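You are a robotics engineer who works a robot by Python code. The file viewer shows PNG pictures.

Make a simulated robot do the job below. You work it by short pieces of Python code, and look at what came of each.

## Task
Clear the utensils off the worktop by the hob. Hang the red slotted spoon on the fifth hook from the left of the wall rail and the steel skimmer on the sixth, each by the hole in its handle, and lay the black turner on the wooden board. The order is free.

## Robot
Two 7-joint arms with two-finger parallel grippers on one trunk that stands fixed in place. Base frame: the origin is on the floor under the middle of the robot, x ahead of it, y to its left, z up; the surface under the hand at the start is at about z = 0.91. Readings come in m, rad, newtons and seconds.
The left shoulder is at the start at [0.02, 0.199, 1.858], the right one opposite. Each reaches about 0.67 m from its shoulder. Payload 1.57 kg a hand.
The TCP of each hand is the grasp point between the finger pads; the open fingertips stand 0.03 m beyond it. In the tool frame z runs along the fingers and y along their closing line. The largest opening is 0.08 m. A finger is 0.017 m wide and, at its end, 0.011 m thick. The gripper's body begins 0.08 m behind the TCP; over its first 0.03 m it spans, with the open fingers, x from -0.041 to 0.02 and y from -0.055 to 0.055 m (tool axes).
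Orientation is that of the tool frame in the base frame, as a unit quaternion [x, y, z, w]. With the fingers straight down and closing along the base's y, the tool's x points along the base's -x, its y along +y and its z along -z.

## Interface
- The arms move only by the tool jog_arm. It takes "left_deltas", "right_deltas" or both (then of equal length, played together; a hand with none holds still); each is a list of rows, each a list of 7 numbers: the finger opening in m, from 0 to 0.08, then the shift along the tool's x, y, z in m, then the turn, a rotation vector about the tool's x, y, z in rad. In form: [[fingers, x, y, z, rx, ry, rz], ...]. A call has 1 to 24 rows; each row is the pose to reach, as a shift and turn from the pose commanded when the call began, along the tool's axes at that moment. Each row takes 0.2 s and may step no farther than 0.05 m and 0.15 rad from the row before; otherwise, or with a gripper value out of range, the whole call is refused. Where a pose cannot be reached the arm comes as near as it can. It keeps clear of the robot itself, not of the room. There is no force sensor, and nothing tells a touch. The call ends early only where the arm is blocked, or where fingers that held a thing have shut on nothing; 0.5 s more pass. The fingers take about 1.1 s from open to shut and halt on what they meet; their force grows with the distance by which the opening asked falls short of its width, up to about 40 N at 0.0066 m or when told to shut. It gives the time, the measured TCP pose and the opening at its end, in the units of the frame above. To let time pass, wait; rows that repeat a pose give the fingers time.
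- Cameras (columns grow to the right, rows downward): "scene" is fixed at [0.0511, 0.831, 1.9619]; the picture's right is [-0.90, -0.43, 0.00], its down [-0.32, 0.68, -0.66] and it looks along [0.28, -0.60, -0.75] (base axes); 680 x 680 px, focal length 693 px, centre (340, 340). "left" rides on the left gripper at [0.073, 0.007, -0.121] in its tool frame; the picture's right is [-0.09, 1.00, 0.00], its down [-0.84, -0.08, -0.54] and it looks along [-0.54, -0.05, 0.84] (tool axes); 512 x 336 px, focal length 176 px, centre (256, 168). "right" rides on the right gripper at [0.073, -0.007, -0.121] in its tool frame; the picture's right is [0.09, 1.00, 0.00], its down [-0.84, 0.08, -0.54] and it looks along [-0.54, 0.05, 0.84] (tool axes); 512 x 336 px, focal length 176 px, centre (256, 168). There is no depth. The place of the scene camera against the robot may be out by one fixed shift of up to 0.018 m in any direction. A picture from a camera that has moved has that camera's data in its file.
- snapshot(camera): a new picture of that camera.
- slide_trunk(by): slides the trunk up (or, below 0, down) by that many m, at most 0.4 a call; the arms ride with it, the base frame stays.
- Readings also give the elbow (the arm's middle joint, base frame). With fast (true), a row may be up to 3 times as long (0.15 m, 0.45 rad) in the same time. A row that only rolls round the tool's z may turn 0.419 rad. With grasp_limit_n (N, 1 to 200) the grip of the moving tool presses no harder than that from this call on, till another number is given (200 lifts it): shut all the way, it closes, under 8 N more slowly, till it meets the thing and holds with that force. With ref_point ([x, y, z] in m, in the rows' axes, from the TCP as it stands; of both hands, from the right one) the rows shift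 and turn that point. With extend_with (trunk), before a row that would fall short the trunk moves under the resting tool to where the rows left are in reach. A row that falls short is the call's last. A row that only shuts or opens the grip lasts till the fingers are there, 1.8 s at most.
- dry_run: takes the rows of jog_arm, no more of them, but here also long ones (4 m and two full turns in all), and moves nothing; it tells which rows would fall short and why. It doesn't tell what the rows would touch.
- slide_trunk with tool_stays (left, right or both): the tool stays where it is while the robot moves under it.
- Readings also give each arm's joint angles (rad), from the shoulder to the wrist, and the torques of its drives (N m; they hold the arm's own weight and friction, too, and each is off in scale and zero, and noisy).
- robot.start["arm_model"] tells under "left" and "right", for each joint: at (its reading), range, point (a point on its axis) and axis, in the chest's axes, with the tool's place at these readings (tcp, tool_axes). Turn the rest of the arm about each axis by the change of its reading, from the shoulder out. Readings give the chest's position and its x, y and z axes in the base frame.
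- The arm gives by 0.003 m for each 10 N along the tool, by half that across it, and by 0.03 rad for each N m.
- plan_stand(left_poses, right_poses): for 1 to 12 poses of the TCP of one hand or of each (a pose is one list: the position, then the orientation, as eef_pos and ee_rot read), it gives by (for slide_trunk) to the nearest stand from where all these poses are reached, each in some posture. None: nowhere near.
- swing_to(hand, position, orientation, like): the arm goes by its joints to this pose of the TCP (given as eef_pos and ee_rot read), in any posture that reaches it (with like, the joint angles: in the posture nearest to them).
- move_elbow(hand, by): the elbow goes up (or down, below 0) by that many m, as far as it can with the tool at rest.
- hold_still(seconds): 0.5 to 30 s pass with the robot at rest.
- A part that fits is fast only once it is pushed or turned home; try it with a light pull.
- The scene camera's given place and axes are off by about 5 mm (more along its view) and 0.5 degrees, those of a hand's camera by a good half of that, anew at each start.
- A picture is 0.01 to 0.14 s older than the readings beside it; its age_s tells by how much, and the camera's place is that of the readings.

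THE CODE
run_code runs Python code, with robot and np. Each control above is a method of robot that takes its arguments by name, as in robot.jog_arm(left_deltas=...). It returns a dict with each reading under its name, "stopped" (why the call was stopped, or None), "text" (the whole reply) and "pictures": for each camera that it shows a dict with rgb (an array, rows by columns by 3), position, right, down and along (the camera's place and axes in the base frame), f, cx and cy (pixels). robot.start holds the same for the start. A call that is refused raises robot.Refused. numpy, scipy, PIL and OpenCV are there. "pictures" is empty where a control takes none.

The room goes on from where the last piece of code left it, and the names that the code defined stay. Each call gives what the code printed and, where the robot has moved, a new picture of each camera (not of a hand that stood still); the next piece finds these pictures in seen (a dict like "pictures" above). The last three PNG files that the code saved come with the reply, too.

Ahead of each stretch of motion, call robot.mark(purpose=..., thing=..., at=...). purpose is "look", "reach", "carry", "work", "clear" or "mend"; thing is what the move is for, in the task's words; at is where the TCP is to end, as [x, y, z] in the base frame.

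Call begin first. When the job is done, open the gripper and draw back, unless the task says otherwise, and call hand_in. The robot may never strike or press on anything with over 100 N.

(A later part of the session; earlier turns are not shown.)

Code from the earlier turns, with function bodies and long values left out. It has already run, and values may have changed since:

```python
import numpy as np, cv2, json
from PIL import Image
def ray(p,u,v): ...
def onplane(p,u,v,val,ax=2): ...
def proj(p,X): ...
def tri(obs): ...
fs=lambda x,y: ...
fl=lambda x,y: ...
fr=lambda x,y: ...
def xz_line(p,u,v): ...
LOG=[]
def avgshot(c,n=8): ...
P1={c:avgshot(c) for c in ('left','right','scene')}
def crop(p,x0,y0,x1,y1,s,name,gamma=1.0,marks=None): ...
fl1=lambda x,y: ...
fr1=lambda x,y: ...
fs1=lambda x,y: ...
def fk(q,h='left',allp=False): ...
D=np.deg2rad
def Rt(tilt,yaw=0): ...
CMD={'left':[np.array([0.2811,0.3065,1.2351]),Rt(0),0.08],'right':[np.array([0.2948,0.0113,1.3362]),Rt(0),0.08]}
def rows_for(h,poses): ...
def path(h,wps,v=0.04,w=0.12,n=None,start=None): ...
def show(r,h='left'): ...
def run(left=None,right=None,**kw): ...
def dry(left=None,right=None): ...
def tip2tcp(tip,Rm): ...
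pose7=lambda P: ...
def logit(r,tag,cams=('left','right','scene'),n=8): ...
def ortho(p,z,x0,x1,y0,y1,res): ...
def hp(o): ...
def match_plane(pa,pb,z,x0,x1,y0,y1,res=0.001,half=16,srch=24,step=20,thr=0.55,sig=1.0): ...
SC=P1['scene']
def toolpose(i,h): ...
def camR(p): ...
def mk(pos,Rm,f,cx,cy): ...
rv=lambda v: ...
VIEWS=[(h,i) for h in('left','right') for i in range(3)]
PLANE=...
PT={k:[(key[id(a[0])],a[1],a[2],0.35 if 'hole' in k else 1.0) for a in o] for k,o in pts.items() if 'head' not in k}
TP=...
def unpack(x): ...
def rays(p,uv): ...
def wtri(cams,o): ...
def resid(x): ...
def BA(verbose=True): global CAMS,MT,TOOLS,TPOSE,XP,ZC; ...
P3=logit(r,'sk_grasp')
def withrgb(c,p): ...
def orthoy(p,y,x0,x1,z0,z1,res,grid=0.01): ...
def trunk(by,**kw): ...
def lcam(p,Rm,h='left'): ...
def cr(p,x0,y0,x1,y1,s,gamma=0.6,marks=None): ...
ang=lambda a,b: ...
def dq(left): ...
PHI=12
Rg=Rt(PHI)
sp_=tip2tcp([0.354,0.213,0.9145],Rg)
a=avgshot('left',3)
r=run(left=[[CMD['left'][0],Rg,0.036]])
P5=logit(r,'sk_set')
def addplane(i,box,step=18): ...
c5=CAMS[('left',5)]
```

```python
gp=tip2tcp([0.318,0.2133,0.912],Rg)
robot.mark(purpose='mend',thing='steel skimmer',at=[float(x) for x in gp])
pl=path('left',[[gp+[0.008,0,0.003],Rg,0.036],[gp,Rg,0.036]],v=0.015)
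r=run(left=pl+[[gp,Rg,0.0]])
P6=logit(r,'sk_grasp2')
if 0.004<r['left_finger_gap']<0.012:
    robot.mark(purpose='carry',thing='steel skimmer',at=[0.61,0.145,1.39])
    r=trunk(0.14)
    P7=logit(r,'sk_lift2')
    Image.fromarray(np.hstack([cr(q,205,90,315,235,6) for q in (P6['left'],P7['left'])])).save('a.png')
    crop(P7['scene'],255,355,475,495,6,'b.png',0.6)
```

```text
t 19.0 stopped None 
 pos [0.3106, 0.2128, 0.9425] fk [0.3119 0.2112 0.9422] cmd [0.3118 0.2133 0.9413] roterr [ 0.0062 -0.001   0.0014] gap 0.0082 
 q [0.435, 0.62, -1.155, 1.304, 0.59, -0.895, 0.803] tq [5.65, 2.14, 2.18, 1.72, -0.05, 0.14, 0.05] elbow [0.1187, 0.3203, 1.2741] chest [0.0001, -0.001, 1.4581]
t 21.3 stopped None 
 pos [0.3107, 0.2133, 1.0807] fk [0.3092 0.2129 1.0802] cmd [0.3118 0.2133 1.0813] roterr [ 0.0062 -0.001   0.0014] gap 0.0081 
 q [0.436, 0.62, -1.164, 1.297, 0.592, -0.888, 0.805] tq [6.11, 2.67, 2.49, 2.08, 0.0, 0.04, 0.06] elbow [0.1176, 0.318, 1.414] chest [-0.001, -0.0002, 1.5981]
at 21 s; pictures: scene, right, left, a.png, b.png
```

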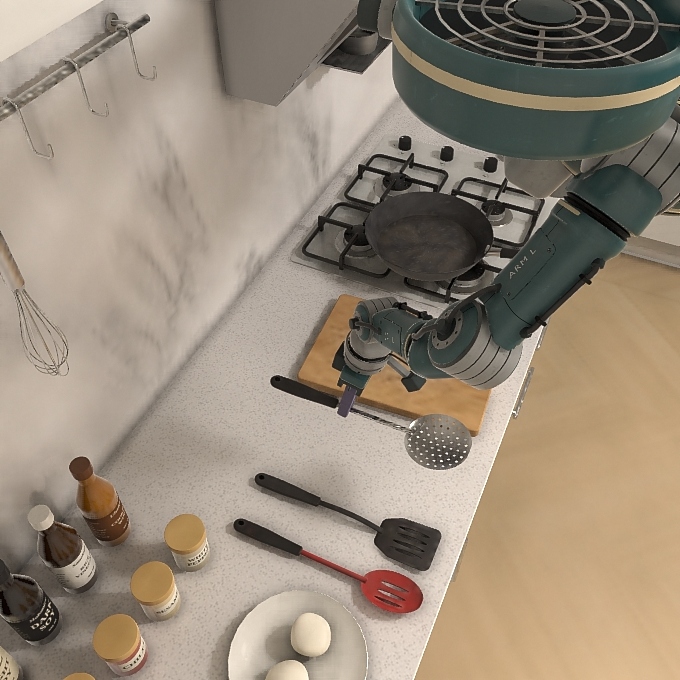

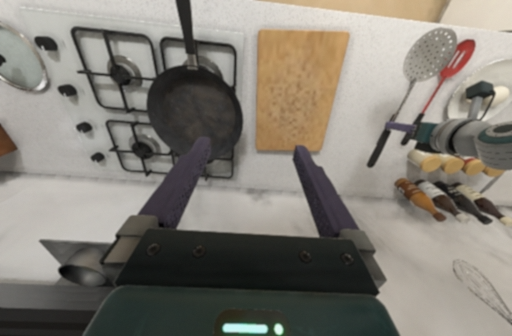

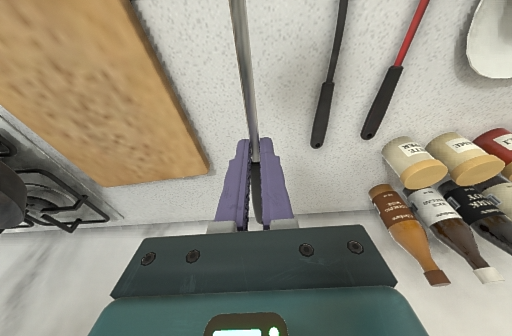

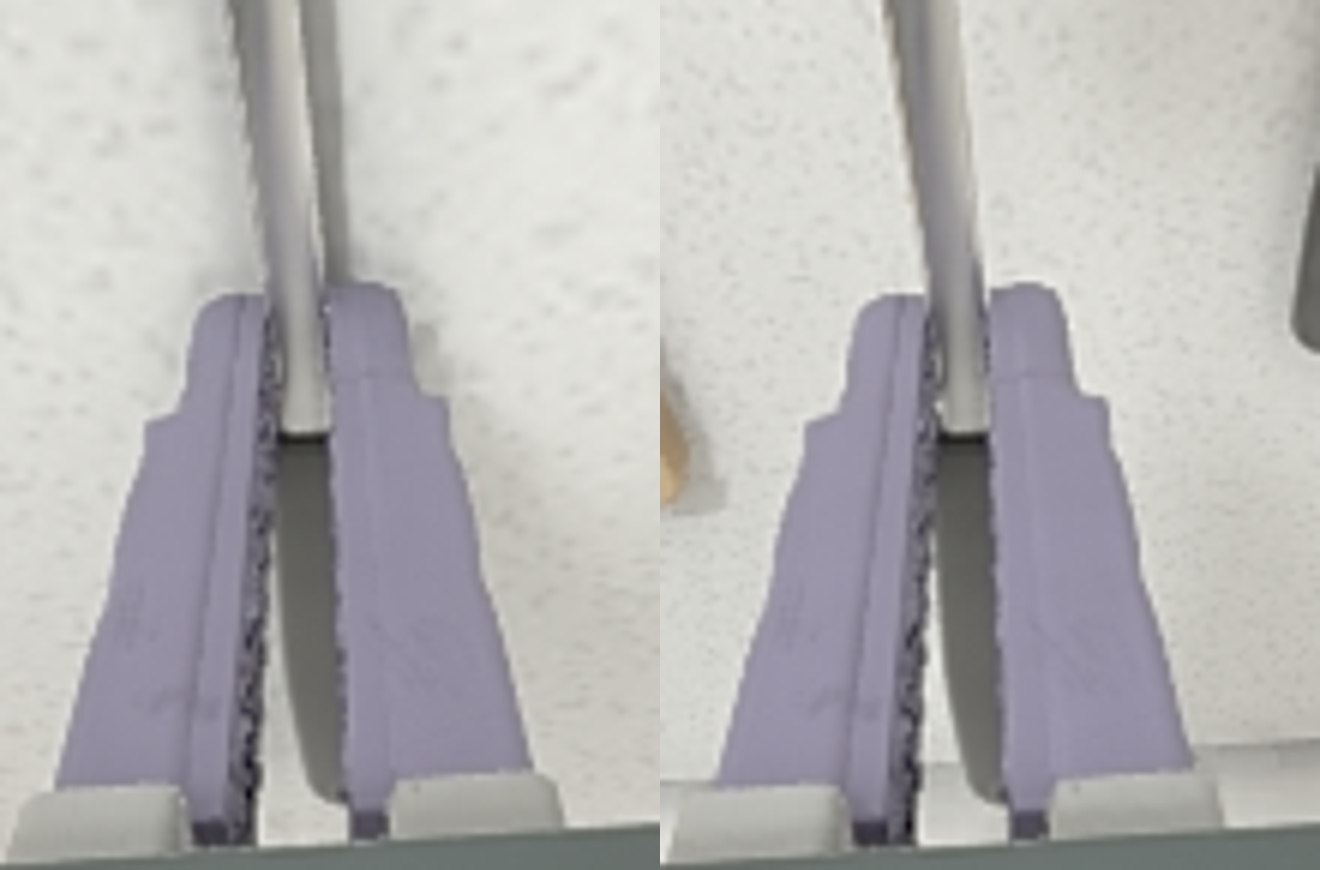

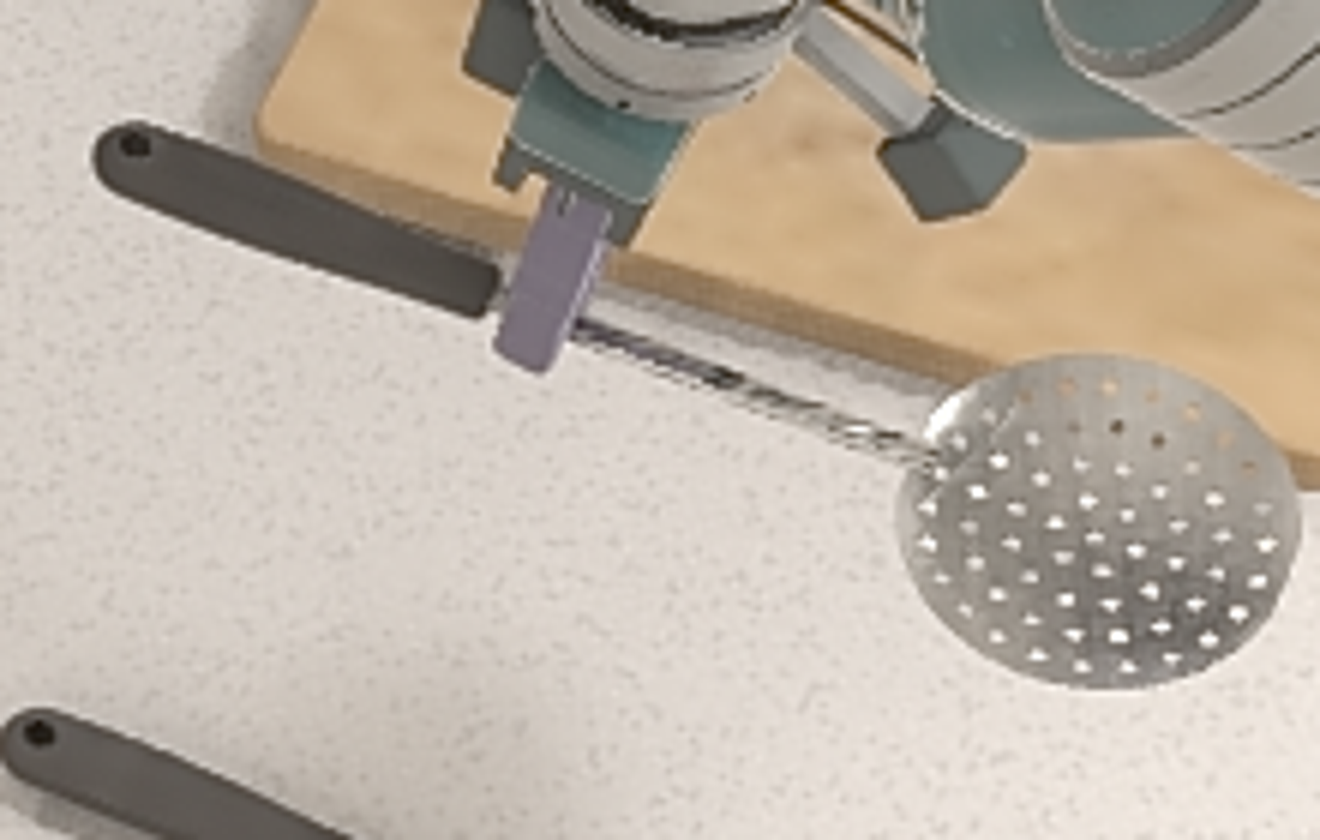

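```python
Image.fromarray(np.hstack([cr(P5['scene'],388,450,468,525,6,1),cr(P6['scene'],388,450,468,525,6,1),cr(P7['scene'],398,405,478,480,6,1)])).save('a.png')
Image.fromarray(np.hstack([cr(q['right'],392,20,467,95,7,1) for q in (P5,P6,P7)])).save('b.png')
Image.fromarray(np.hstack([cr(P5['scene'],270,415,310,455,12),cr(P6['scene'],270,415,310,455,12),cr(P7['scene'],265,366,305,406,12)])).save('c.png')
```

```text
at 21 s; pictures: a.png, b.png, c.png
```

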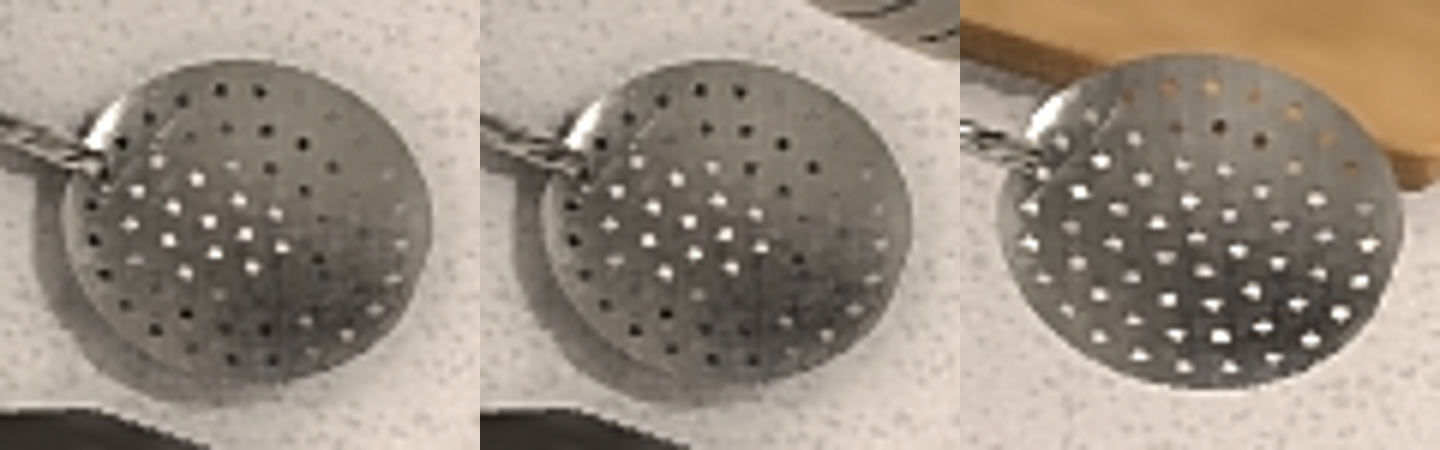

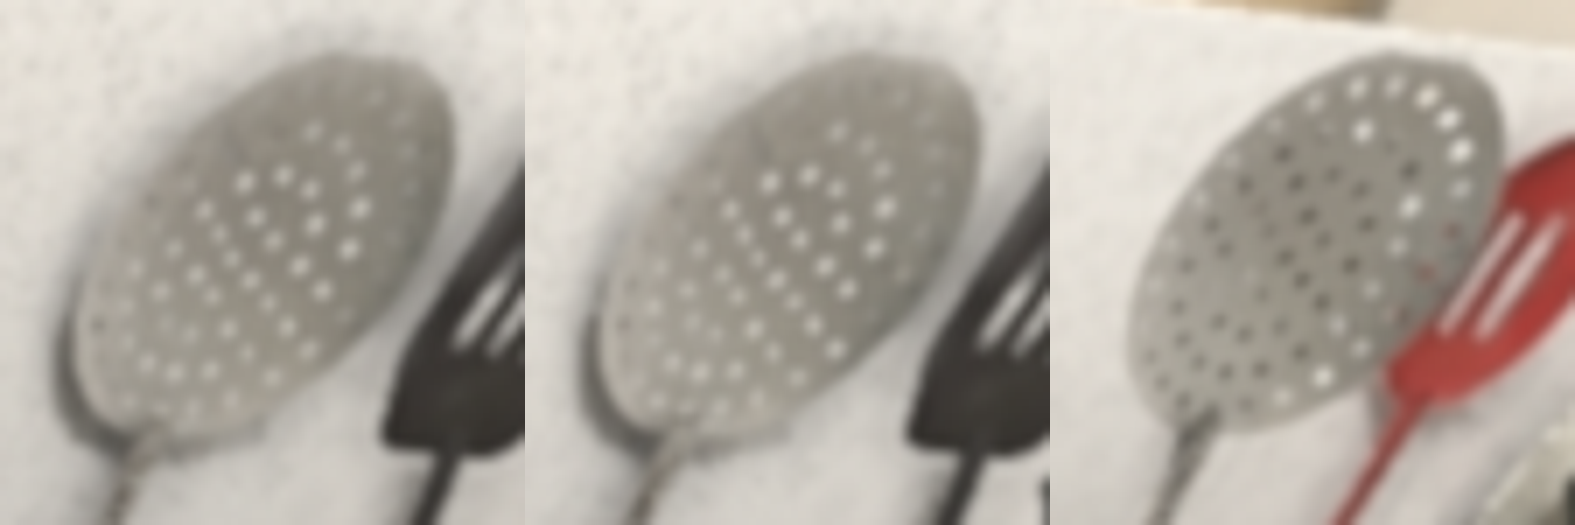

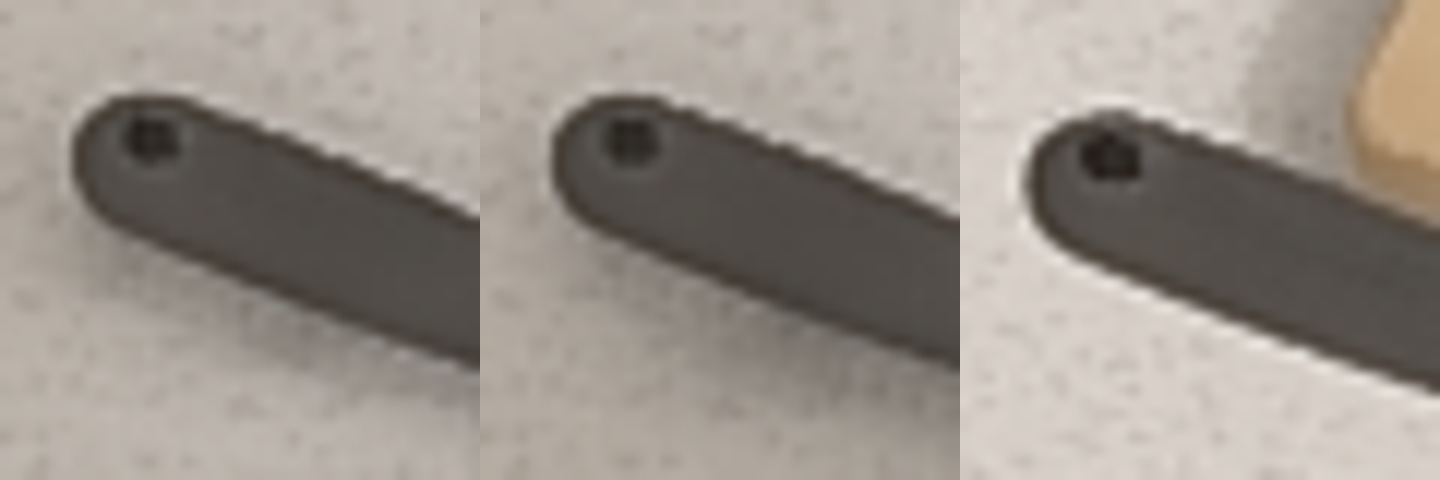

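```python
addplane(6,(0.2,0.62,0.05,0.55),step=24);addplane(7,(0.2,0.62,0.05,0.55),step=24)
BA(False)
p6,R6=TOOLS[('left',6)];p7,R7=TOOLS[('left',7)]
Ht6=R6.T@(XP['sk_hole5']-p6);print('hole top in tool',Ht6)
print('pred/obs in P7',proj(CAMS['scene'],p7+R7@Ht6),(265+150/12,366+155/12),' P6',proj(CAMS['scene'],p6+R6@Ht6),(270+152/12,415+139/12))
nT=R6.T@np.array([0,0,1.]);HL=Ht6-0.0062*nT
def hpose(H,t,g=0.0):
    Rm=Rt(PHI+t);return [np.array(H,float)-Rm@HL,Rm,g]
pl=path('left',[hpose([0.54,0.175,1.30],10),hpose([0.597,0.146,1.551],18)],v=0.034)
print(len(pl));t=dry(left=pl)['text']
print('wrist',pl[-1][0]-0.21*pl[-1][1][:,2])
if t.startswith('every'):
    robot.mark(purpose='carry',thing='steel skimmer',at=[0.61,0.145,1.385])
    r=run(left=pl);P8=logit(r,'sk_front')
    crop(P8['scene'],60,0,320,160,5,'a.png',0.8);crop(P8['left'],200,130,420,260,6,'b.png',0.8)
```

```text
6 29 [-0.0008 -0.0004  0.    ]
7 85 [ 0.0007 -0.0009  0.    ]
cost 73.515915875376 z 0.9076090859136148 0.000856284818222017
[[-0.0108 -0.0038  0.0079 -0.0057 -0.002  -0.0042]
 [-0.0022 -0.0003  0.001  -0.0004  0.0004  0.0018]
 [ 0.0026  0.0023 -0.0002 -0.0065  0.0004  0.0003]]
[[0.0019 0.0018 0.0015 0.001  0.0009 0.0027]
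 [0.0004 0.0004 0.0007 0.001  0.0008 0.0026]
 [0.0007 0.0005 0.0009 0.002  0.0023 0.0028]]
[[ 0.0002  0.0001 -0.0004 -0.0007 -0.0015  0.    ]
 [ 0.0002 -0.      0.0004  0.0004 -0.0003  0.001 ]
 [ 0.0001  0.     -0.0001  0.0001  0.0009  0.0002]
 [-0.0002 -0.0002 -0.0001 -0.0007  0.0006 -0.0001]
 [ 0.      0.0006  0.0003  0.0023 -0.0003  0.0005]
 [ 0.0002 -0.0001 -0.0001 -0.0003 -0.0003 -0.0005]
 [-0.0003  0.0002 -0.0004  0.0004  0.0004  0.0007]
 [-0.0002  0.0001  0.0003  0.0012 -0.0003 -0.0011]
 [-0.      0.0001  0.0001 -0.0007  0.0006  0.0007]
 [-0.0004 -0.0001 -0.0004  0.0002  0.0008 -0.0007]
 [ 0.0003 -0.0007  0.0003 -0.0005 -0.0006 -0.0008]]
hole top in tool [-0.1256 -0.0003  0.0469]
pred/obs in P7 [277.7289 379.2527] (277.5, 378.9166666666667)  P6 [282.5516 426.6229] (282.6666666666667, 426.5833333333333)
16
every row is in reach
wrist [0.3579 0.1462 1.7166]
t 24.8 stopped None 
 pos [0.4624, 0.1461, 1.5344] fk [0.4629 0.1466 1.5332] cmd [0.4629 0.1462 1.5348] roterr [ 0.0049 -0.0003  0.0028] gap 0.0081 
 q [1.494, 0.497, -0.958, 1.581, 1.038, -1.833, 0.848] tq [10.23, 0.19, 3.72, 0.75, -0.4, 0.23, 0.1] elbow [0.2382, 0.2964, 1.5985] chest [0.0007, 0.0006, 1.5987]
at 25 s; pictures: scene, left, a.png, b.png
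```

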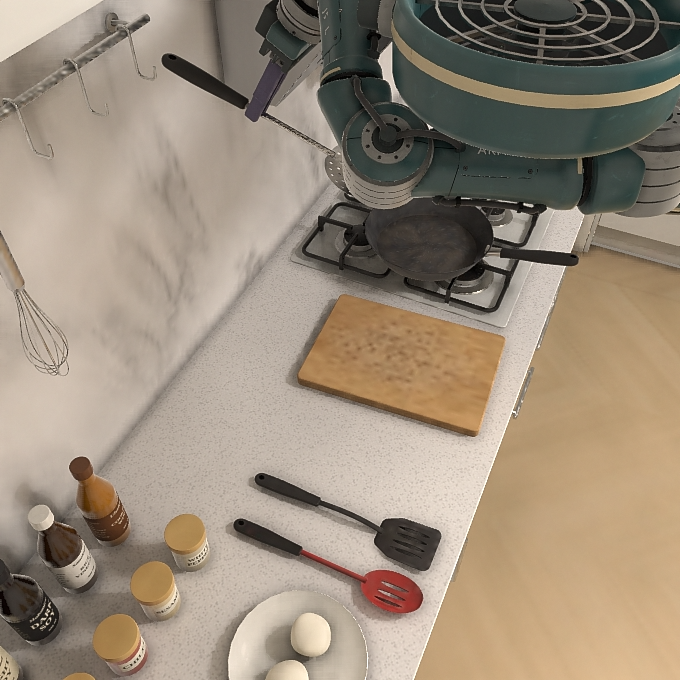

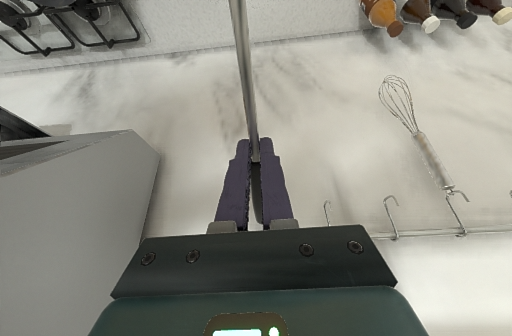

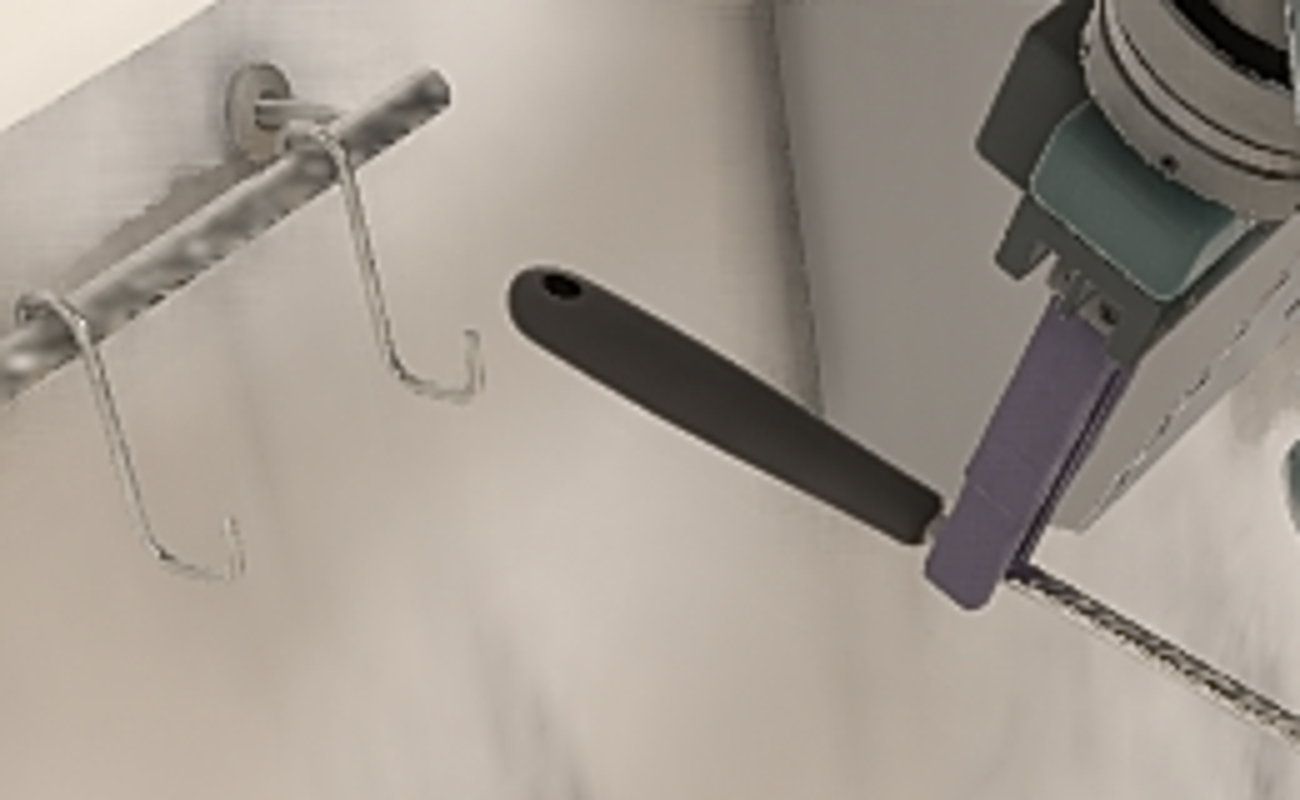

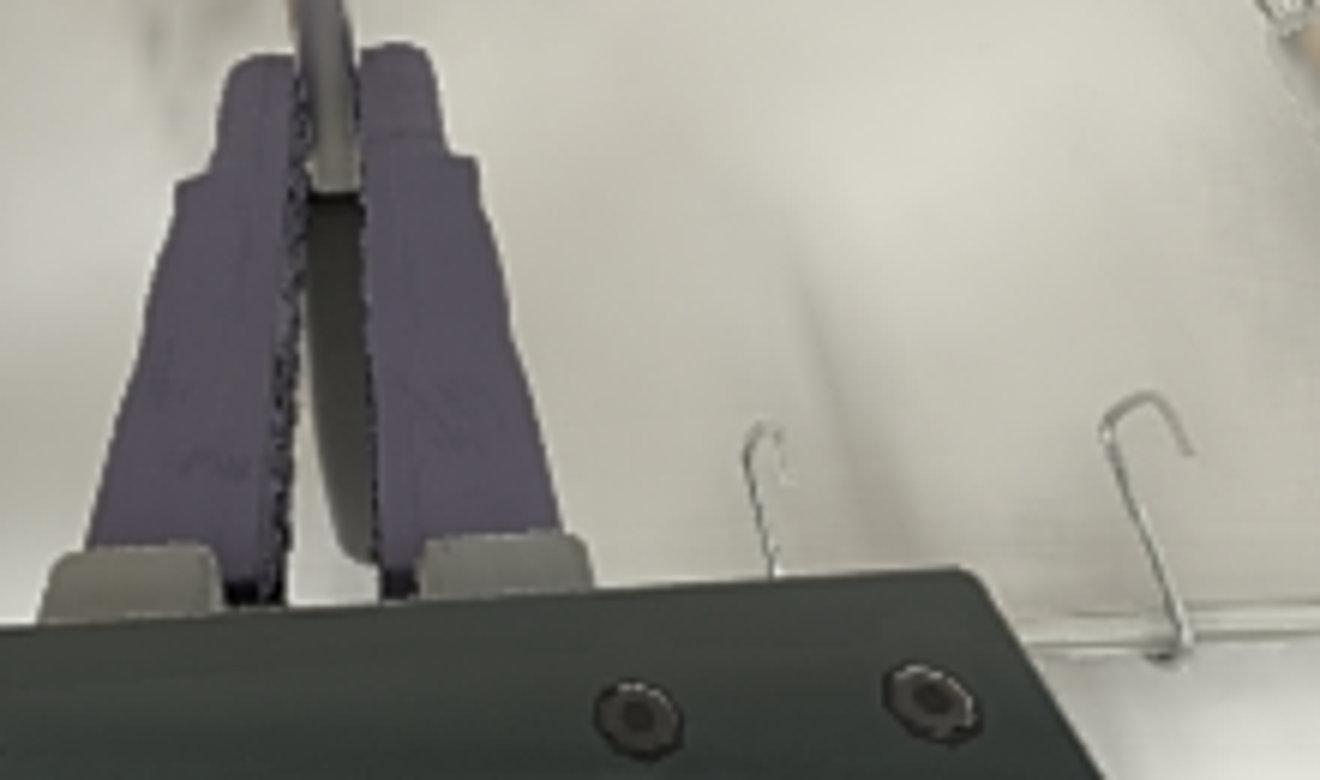

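```python
c8=lcam(*toolpose(8,'left'));p8,R8=toolpose(8,'left')
def hookpts(x,y,z):
    # centre line from the tip (x,z)
    c=[(0,0),(0.0006,-0.005),(0.0012,-0.011),(0.0028,-0.016),(0.006,-0.019),(0.009,-0.0198),(0.016,-0.0198),(0.023,-0.0198),(0.028,-0.0175),(0.0303,-0.012),(0.0303,0.0),(0.0303,0.015),(0.0303,0.03)]
    return np.array([[x+a,y,z+b] for a,b in c])
hk={k:onplane(CAMS['scene'],u,v,0.6276,0) for k,(u,v) in {6:(154.2,66.6),5:(105.3,102.8),4:(49.2,144.4)}.items()};print(hk)
mk_=np.vstack([proj(c8,hookpts(*hk[k])) for k in hk])
Image.fromarray(np.hstack([cr(P8['left'],315,190,345,240,14,1.5),cr(P8['left'],378,190,408,240,14,1.5),cr(P8['left'],315,190,345,240,14,1.5,mk_),cr(P8['left'],378,190,408,240,14,1.5,mk_)])).save('a.png')
crop(P8['scene'],130,40,200,90,18,'b.png',0.7,[proj(CAMS['scene'],p8+R8@Ht6)])
crop(P3['scene'],10,40,170,165,8,'c.png',1,np.vstack([proj(CAMS['scene'],hookpts(*hk[k])) for k in hk]))
```

```text
{6: array([0.6276, 0.1431, 1.5358]), 5: array([0.6276, 0.2443, 1.5358]), 4: array([0.6276, 0.3448, 1.5358])}
at 25 s; pictures: a.png, b.png, c.png
```

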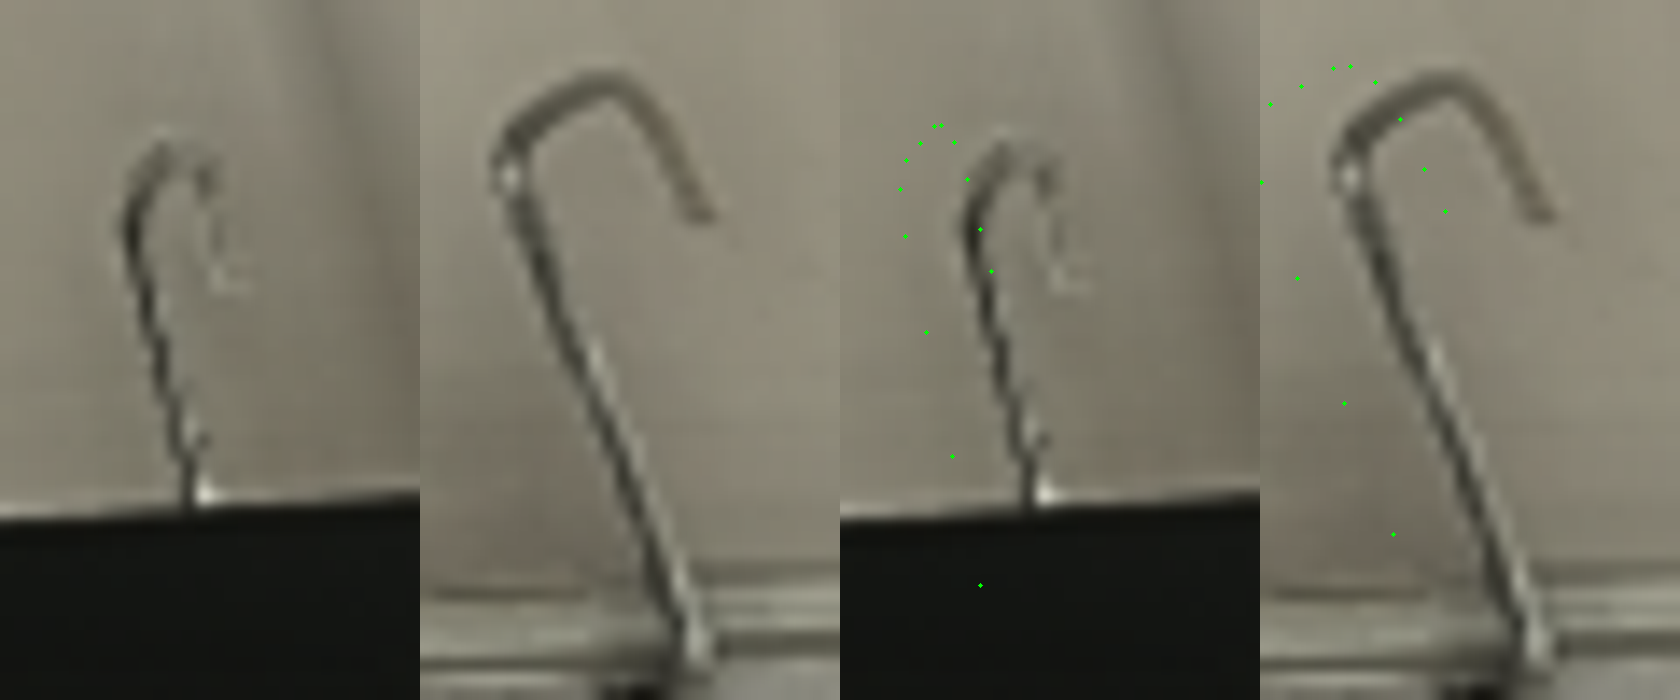

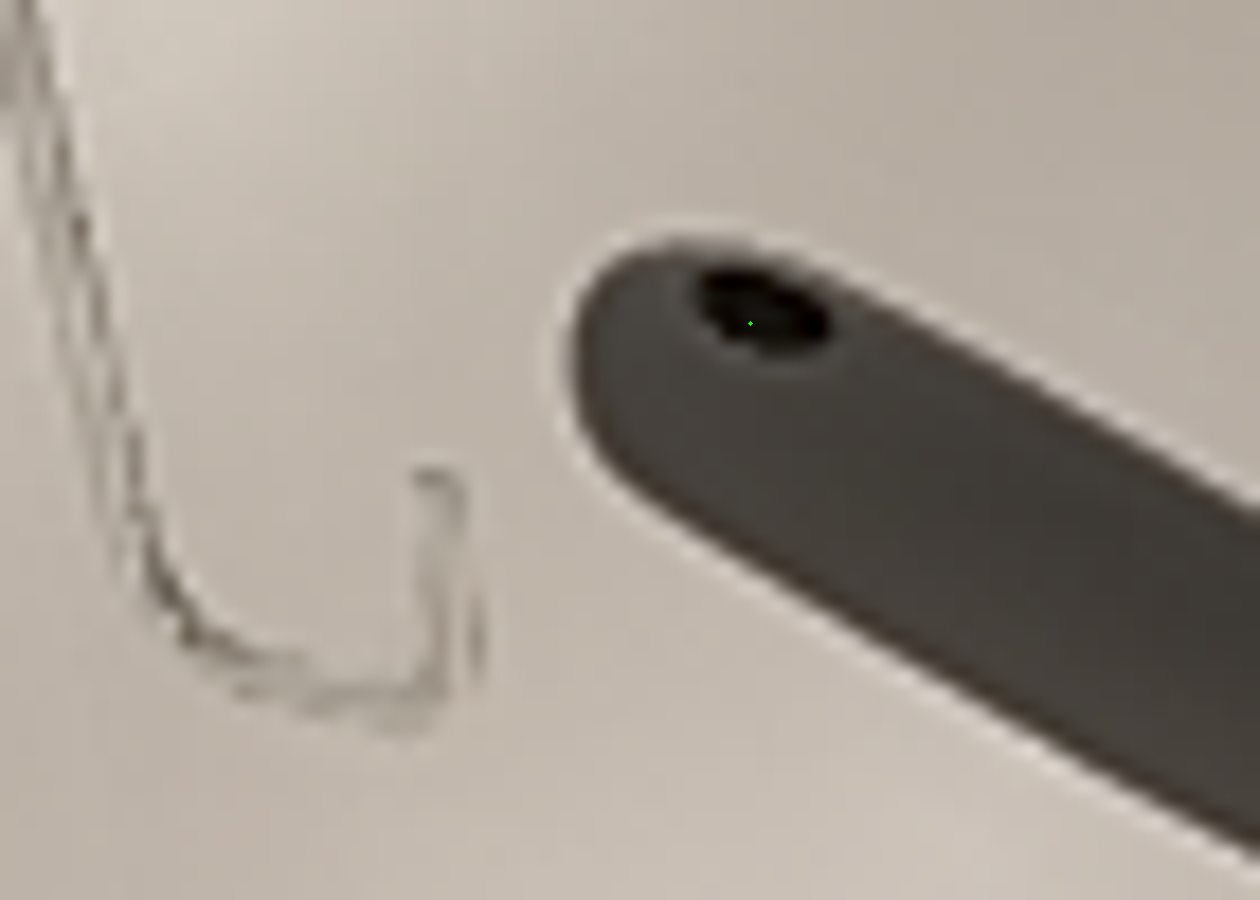

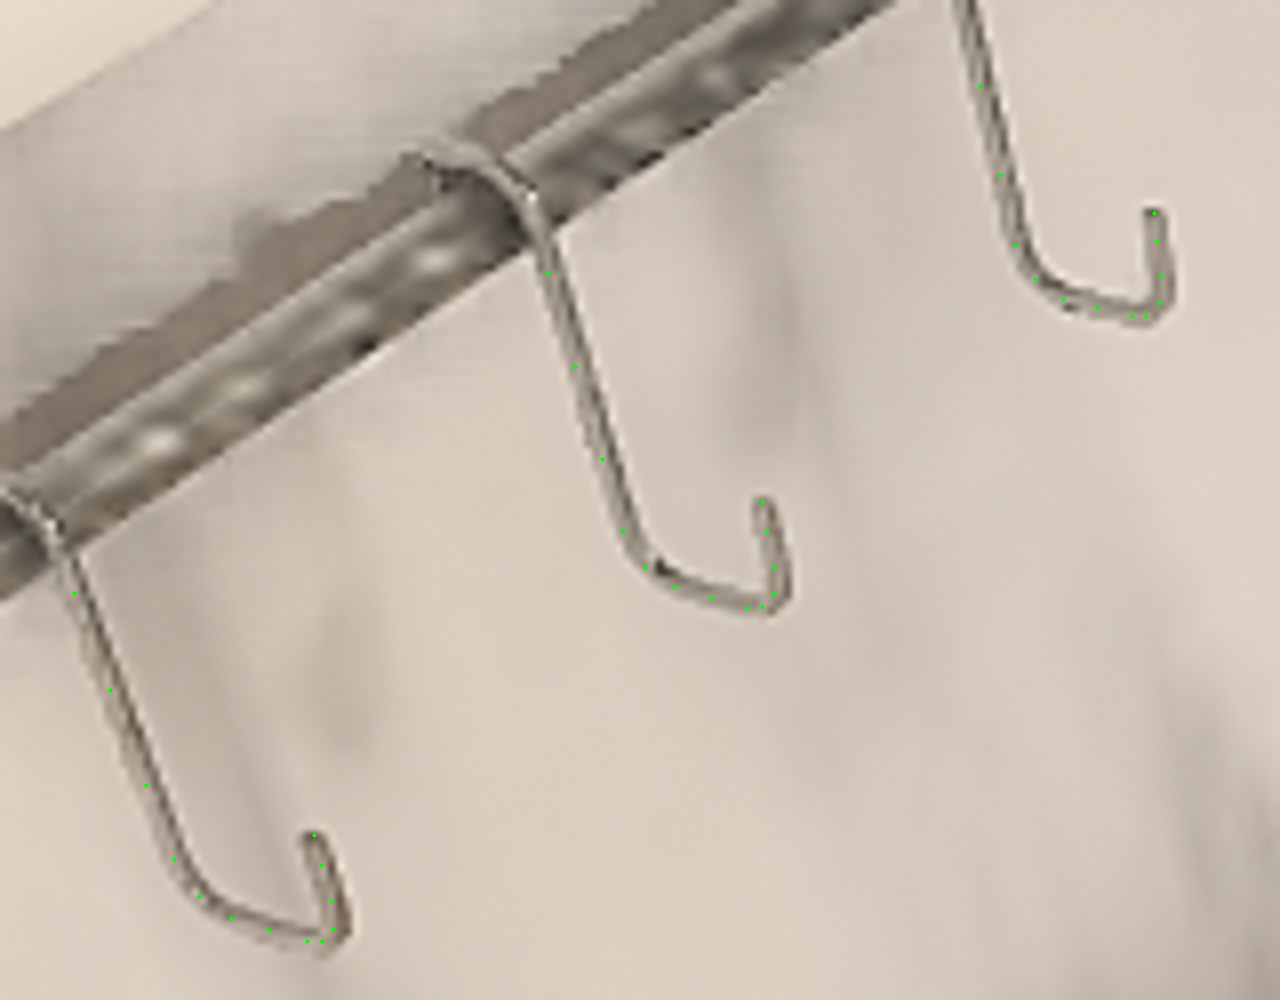

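```python
crop(P8['left'],400,110,490,245,8,'a.png',1.3)
VIEWS.append(('left',8))
PT['h5']=[('scene',105.3,102.9,.25),(('left',8),315+230/14,190+283/14,.5)]
PT['h4']=[('scene',49.2,144.5,.25),(('left',8),378+(703-420)/14,190+219/14,.3)]
PT['hood'].append((('left',8),133,129.7,1.0))
PT['whisk'].append((('left',8),417,134.5,1.0))
TP.append(('scene',('left',8),Ht6,130+763/18,40+311/18,0.4))
BA()
c8=CAMS[('left',8)];p8,R8=TOOLS[('left',8)]
xh=(XP['h4'][0]+XP['h5'][0])/2
hk={k:onplane(CAMS['scene'],u,v,xh,0) for k,(u,v) in {6:(154.2,66.6),5:(105.3,102.9),4:(49.2,144.5)}.items()};hk[3]=2*hk[4]-hk[5];print(hk)
mk_=np.vstack([proj(c8,hookpts(*hk[k])) for k in hk])
Image.fromarray(np.hstack([cr(P8['left'],245,190,275,240,14,1,mk_),cr(P8['left'],315,190,345,240,14,1.5,mk_),cr(P8['left'],378,190,408,240,14,1.5,mk_),cr(P8['left'],442,185,472,235,14,1.5,mk_)])).save('b.png')
for a in [('scene',0,62),('scene',103,0),(('right',0),385,284),(('right',0),512,290)]:
    print([onplane(CAMS[a[0]],a[1],a[2],x,0)[2].round(4) for x in(0.33,0.37,0.41,0.45)])
print('hole centre now',p8+R8@HL)
Image.fromarray(np.hstack([orthoy(withrgb(CAMS['scene'],P3['scene']),hk[k][1],0.61,0.66,1.51,1.56,0.000125,0.005) for k in(6,5)]+[orthoy(withrgb(c8,P8['left']),hk[k][1],0.61,0.66,1.51,1.56,0.000125,0.005) for k in (4,3)])).save('c.png')
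```

```text
cost 76.17777295433886 z 0.9078474612522589 0.0007783772119128398
[[-0.0109 -0.0038  0.0073 -0.0063 -0.0017 -0.0035]
 [-0.0022 -0.0004  0.0007 -0.0006  0.0007  0.001 ]
 [ 0.0026  0.0022 -0.0002 -0.0066  0.0004 -0.0002]]
[[0.0018 0.0016 0.0012 0.001  0.0009 0.0023]
 [0.0004 0.0003 0.0007 0.0009 0.0008 0.0022]
 [0.0007 0.0005 0.0009 0.002  0.0023 0.0027]]
[[ 0.0003  0.0001 -0.0006 -0.0008 -0.0015 -0.0001]
 [ 0.0002 -0.      0.0003  0.0001 -0.0001  0.0011]
 [ 0.0001  0.0001 -0.0001  0.0002  0.0009  0.0004]
 [-0.0001 -0.0002 -0.0001 -0.0007  0.0006 -0.0001]
 [ 0.      0.0007  0.0003  0.0024 -0.0003  0.0005]
 [ 0.0002 -0.0001 -0.     -0.0003 -0.0003 -0.0005]
 [-0.0003  0.0003 -0.0004  0.0005  0.0003  0.0009]
 [-0.0001  0.0001  0.0002  0.0012 -0.0002 -0.0009]
 [-0.      0.0001  0.0001 -0.0007  0.0006  0.0009]
 [-0.0004 -0.0001 -0.0004  0.0002  0.0008 -0.0006]
 [ 0.0003 -0.0006  0.0003 -0.0006 -0.0006 -0.0006]
 [-0.0003 -0.0004  0.0004  0.0004 -0.0001 -0.0005]]
sk_hole [0.4332 0.2259 0.9227] [[0.2, 0.4], [-0.3, 0.4], [0.1, 0.0], [0.1, 0.2], [0.4, 0.1], [-0.2, 0.1]]
tu_hole [0.4257 0.3199 0.9217] [[0.3, 0.5], [0.0, 0.1], [-0.1, -0.1], [-0.1, 0.4], [0.2, 0.3], [-0.1, 0.1]]
sp_hole [0.4141 0.4089 0.9222] [[0.1, 0.1], [-0.0, 0.3], [-0.1, -0.1], [0.2, -0.0], [-0.1, 0.1]]
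sk_neck [0.3232 0.2253 0.916 ] [[0.0, -0.0], [-0.1, -0.5], [-0.4, -0.1], [0.1, -0.1], [-0.5, -0.4], [0.2, 0.2], [0.1, 0.4]]
tu_neck [0.3154 0.3197 0.9203] [[0.0, 0.1], [-0.2, -0.6], [-0.4, -0.2], [0.0, 0.3], [-0.6, 0.1], [0.3, -0.0], [0.0, 0.3]]
sp_neck [0.3046 0.4098 0.9172] [[-0.2, 0.2], [-0.1, -0.5], [-0.3, -0.3], [-0.2, -0.0], [-0.7, -0.6], [0.6, 0.5], [-0.6, 0.1]]
h1 [0.6268 0.657  1.5367] [[-0.0, -0.0], [0.0, 0.0]]
railend [0.6615 0.7062 1.575 ] [[-0.0, -0.0], [0.1, 0.0]]
hood [ 0.5953 -0.105   1.3611] [[-0.3, -0.1], [0.1, -0.2], [-0.9, -0.2]]
whisk [0.6366 0.4515 1.3996] [[-0.1, -0.4], [0.3, 0.0], [-0.4, 0.2], [0.3, -1.3]]
sk_hole5 [0.4435 0.2117 0.9224] [[-0.1, 0.1], [-0.0, 0.2]]
sk_neck5 [0.332  0.2118 0.9165] [[0.0, -0.0], [-0.0, -0.0]]
h5 [0.622  0.2504 1.5395] [[0.0, 0.0], [-0.0, 0.1]]
h4 [0.6216 0.3501 1.5396] [[0.0, 0.1], [-0.1, 0.3]]
[[0.4, -0.8], [0.2, 0.3], [-0.3, -0.4], [-0.3, 0.3], [0.2, -1.1], [0.5, 0.5], [-0.3, -0.6], [-0.0, 0.8], [0.1, -0.5], [0.0, 0.9], [0.1, -0.9], [-0.4, 0.3], [-0.2, -0.7], [0.4, -0.3], [-0.1, -0.1]]
{6: array([0.6218, 0.1504, 1.5399]), 5: array([0.6218, 0.2506, 1.5397]), 4: array([0.6218, 0.3499, 1.5396]), 3: array([0.6218, 0.4493, 1.5395])}
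[np.float64(1.8076), np.float64(1.7853), np.float64(1.763), np.float64(1.7407)]
[np.float64(1.8079), np.float64(1.7857), np.float64(1.7634), np.float64(1.7412)]
[np.float64(1.8052), np.float64(1.7866), np.float64(1.7679), np.float64(1.7493)]
[np.float64(1.8058), np.float64(1.7873), np.float64(1.7689), np.float64(1.7504)]
hole centre now [0.5962 0.145  1.5498]
at 25 s; pictures: a.png, b.png, c.png
```

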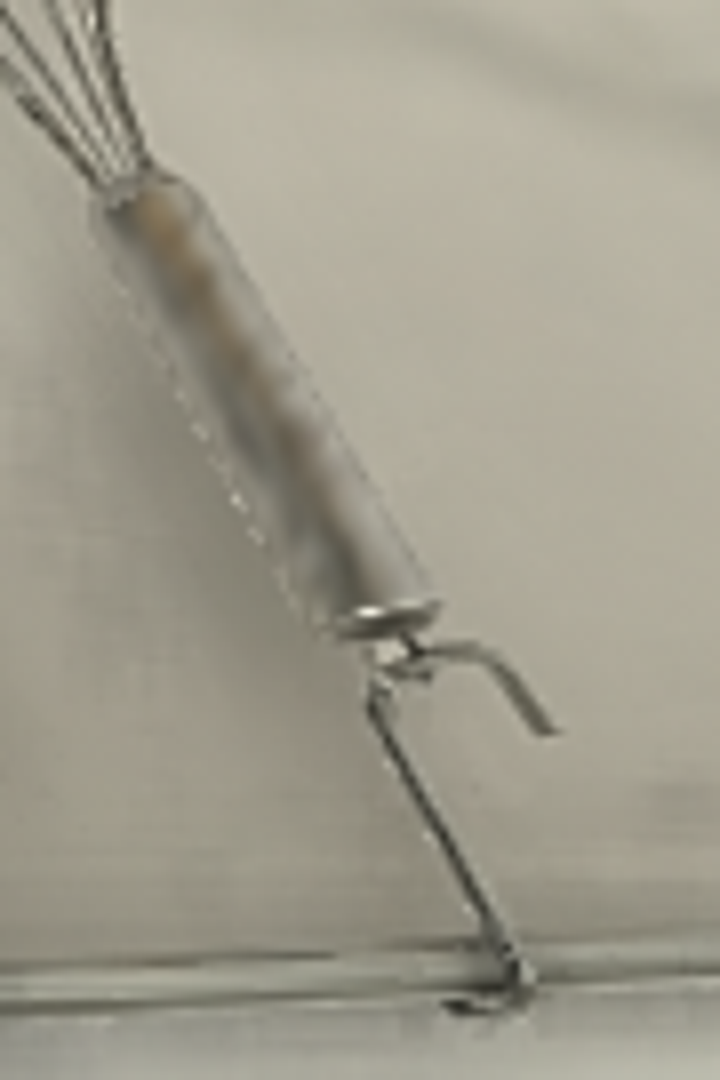

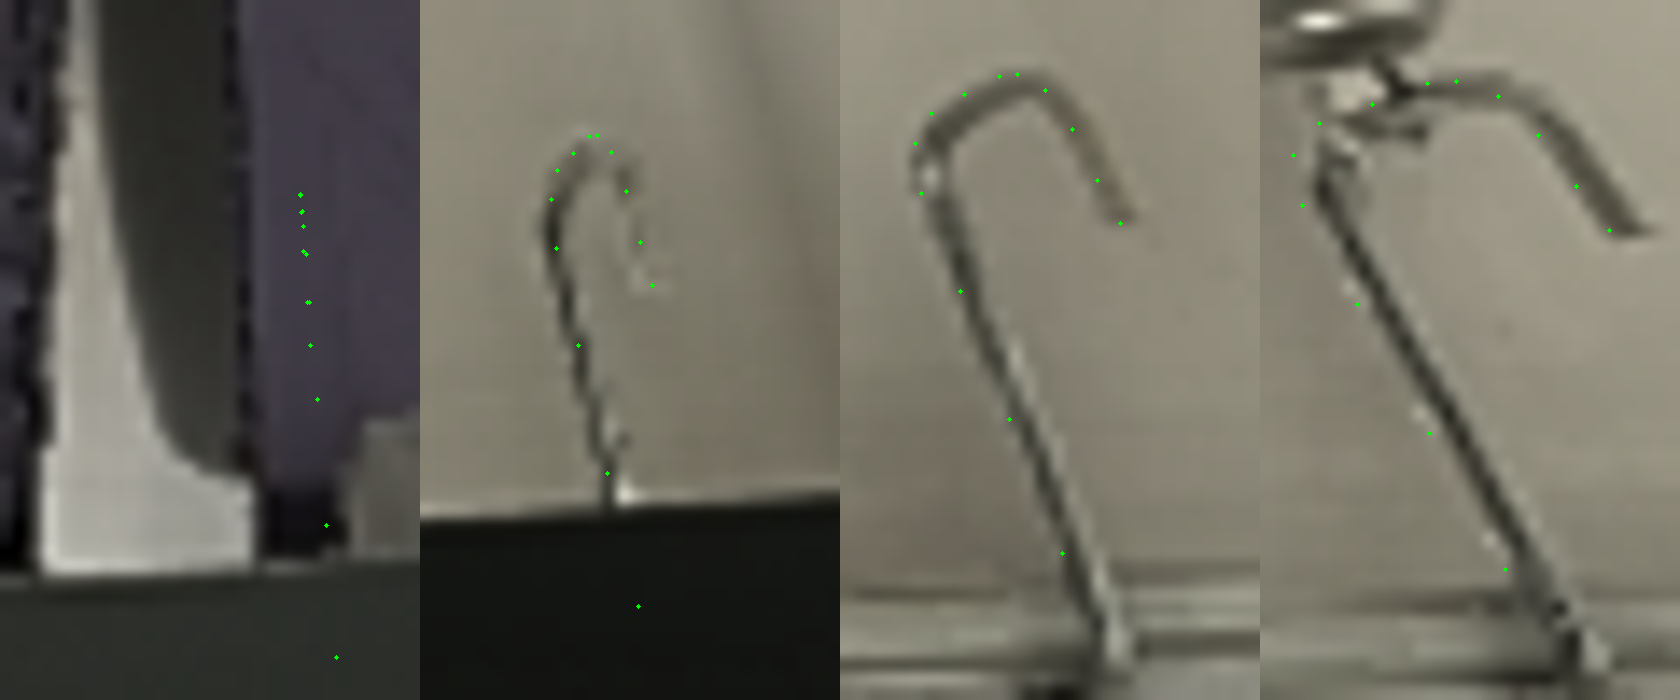

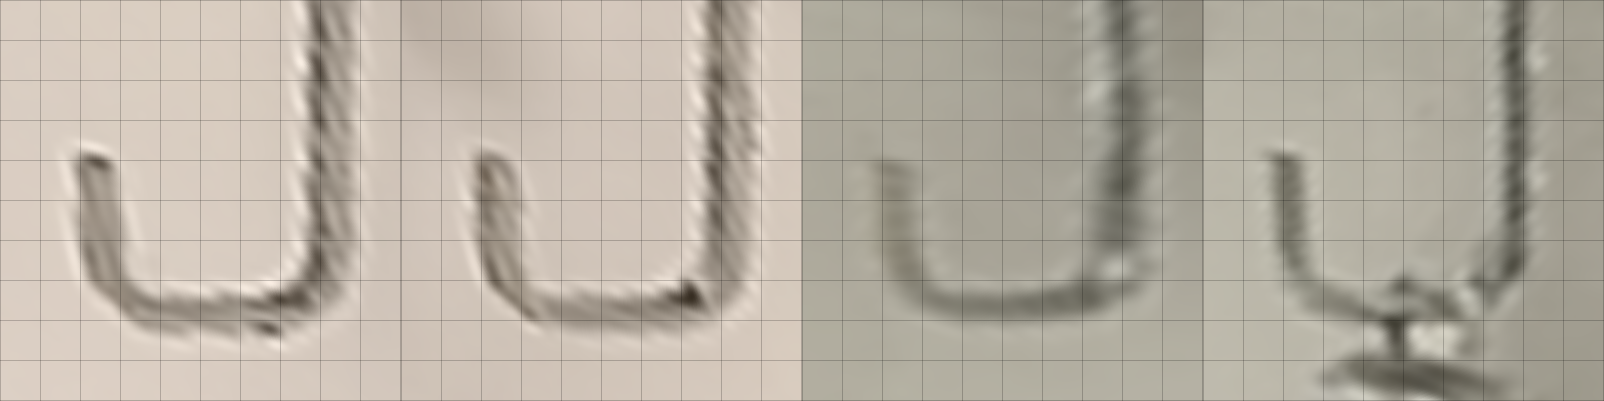

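```python
from scipy.optimize import minimize
def wire():
    lean=D(7);Rb=7.0;zb=-18.6;cz=zb+Rb
    ztan=cz-Rb*np.sin(lean);xt=-ztan*np.tan(lean);cx=xt+Rb*np.cos(lean)
    a=np.linspace(lean,np.pi/2,25)
    return np.vstack([np.linspace([0,0],[xt,ztan],30),np.c_[cx-Rb*np.cos(a),cz-Rb*np.sin(a)],np.linspace([cx,zb],[22.5,zb],30),np.c_[22.5+Rb*np.sin(a),cz-Rb*np.cos(a)],np.linspace([29.5,cz],[29.5,35],40)])
W=wire()
def clear(c,t,d=9.0,th=12.5):
    a=np.array([np.cos(D(t)),np.sin(D(t))]);n=np.array([-a[1],a[0]]);A=(W-c)@a;N=(W-c)@n
    def box(a0,a1):
        dx=np.maximum(a0-A,A-a1);dy=np.abs(N)-th/2
        return (np.hypot(np.maximum(dx,0),np.maximum(dy,0))+np.minimum(np.maximum(dx,dy),0)).min()-1.6
    return min(box(d/2,13),box(-100,-d/2))
for t in (13,17,21,25,30,40,50,60,70,80,88):
    G=[(clear(np.array([x,z]),t),x,z) for x in np.arange(-1,16,0.25) for z in np.arange(-20,-6,0.25)]
    G=np.array(G);b=G[G[:,0].argmax()];g=G[G[:,0]>b[0]-0.3];print(t,b,g[:,1:].mean(0),g[:,1:].min(0),g[:,1:].max(0))
for t in(13,15,17):
    h=hpose([0.62,0.15,1.549],t);print(t,h[0]-0.21*h[1][:,2])
crop(P1['scene'],290,220,400,330,8,'a.png',0.8,[proj(CAMS['scene'],np.array([0.2811,0.3063,1.4455])+d) for d in ([0,0,0],[0,0,0.03],[0,0,0.04],-0.03*CAMS['scene']['down'],-0.04*CAMS['scene']['down'])])
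```

```text
13 [ 2.3577  1.25   -9.    ] [ 1.0982 -8.1161] [ 0.75 -9.5 ] [ 1.5  -6.25]
17 [ 2.0313  1.5    -9.75  ] [ 1.3534 -9.1121] [  0.75 -10.5 ] [ 2.   -6.25]
21 [  1.7317   2.     -11.    ] [  1.7188 -10.2188] [  1.25 -11.25] [ 2.25 -8.25]
25 [  1.5017   2.25   -11.5   ] [  2.125 -11.2  ] [  1.75 -12.  ] [ 2.75 -9.75]
30 [  1.3066   2.75   -12.5   ] [  2.6667 -12.2917] [  2.5  -12.75] [  3.  -11.5]
40 [  0.8748   4.     -14.    ] [  3.9737 -13.9737] [  3.5 -14.5] [  4.75 -13.  ]
50 [  0.8035   5.5    -15.5   ] [  5.4167 -15.4167] [  5.   -15.75] [  6.25 -14.75]
60 [  1.024   7.    -16.75 ] [  7.2167 -16.7667] [  6.75 -17.  ] [  8.   -16.25]
70 [  1.3514   8.75   -17.5   ] [  9.4038 -17.7692] [  8.5 -18. ] [ 11.   -17.25]
80 [  2.0544  10.75   -18.25  ] [ 11.72 -18.36] [ 10.5 -18.5] [ 13.75 -18.  ]
88 [  2.6402  13.     -18.5   ] [ 13.9514 -18.5278] [ 12.25 -18.75] [ 15.75 -18.25]
13 [0.3962 0.1502 1.7348]
15 [0.3899 0.1502 1.7269]
17 [0.3838 0.1502 1.7188]
at 25 s; pictures: a.png
```

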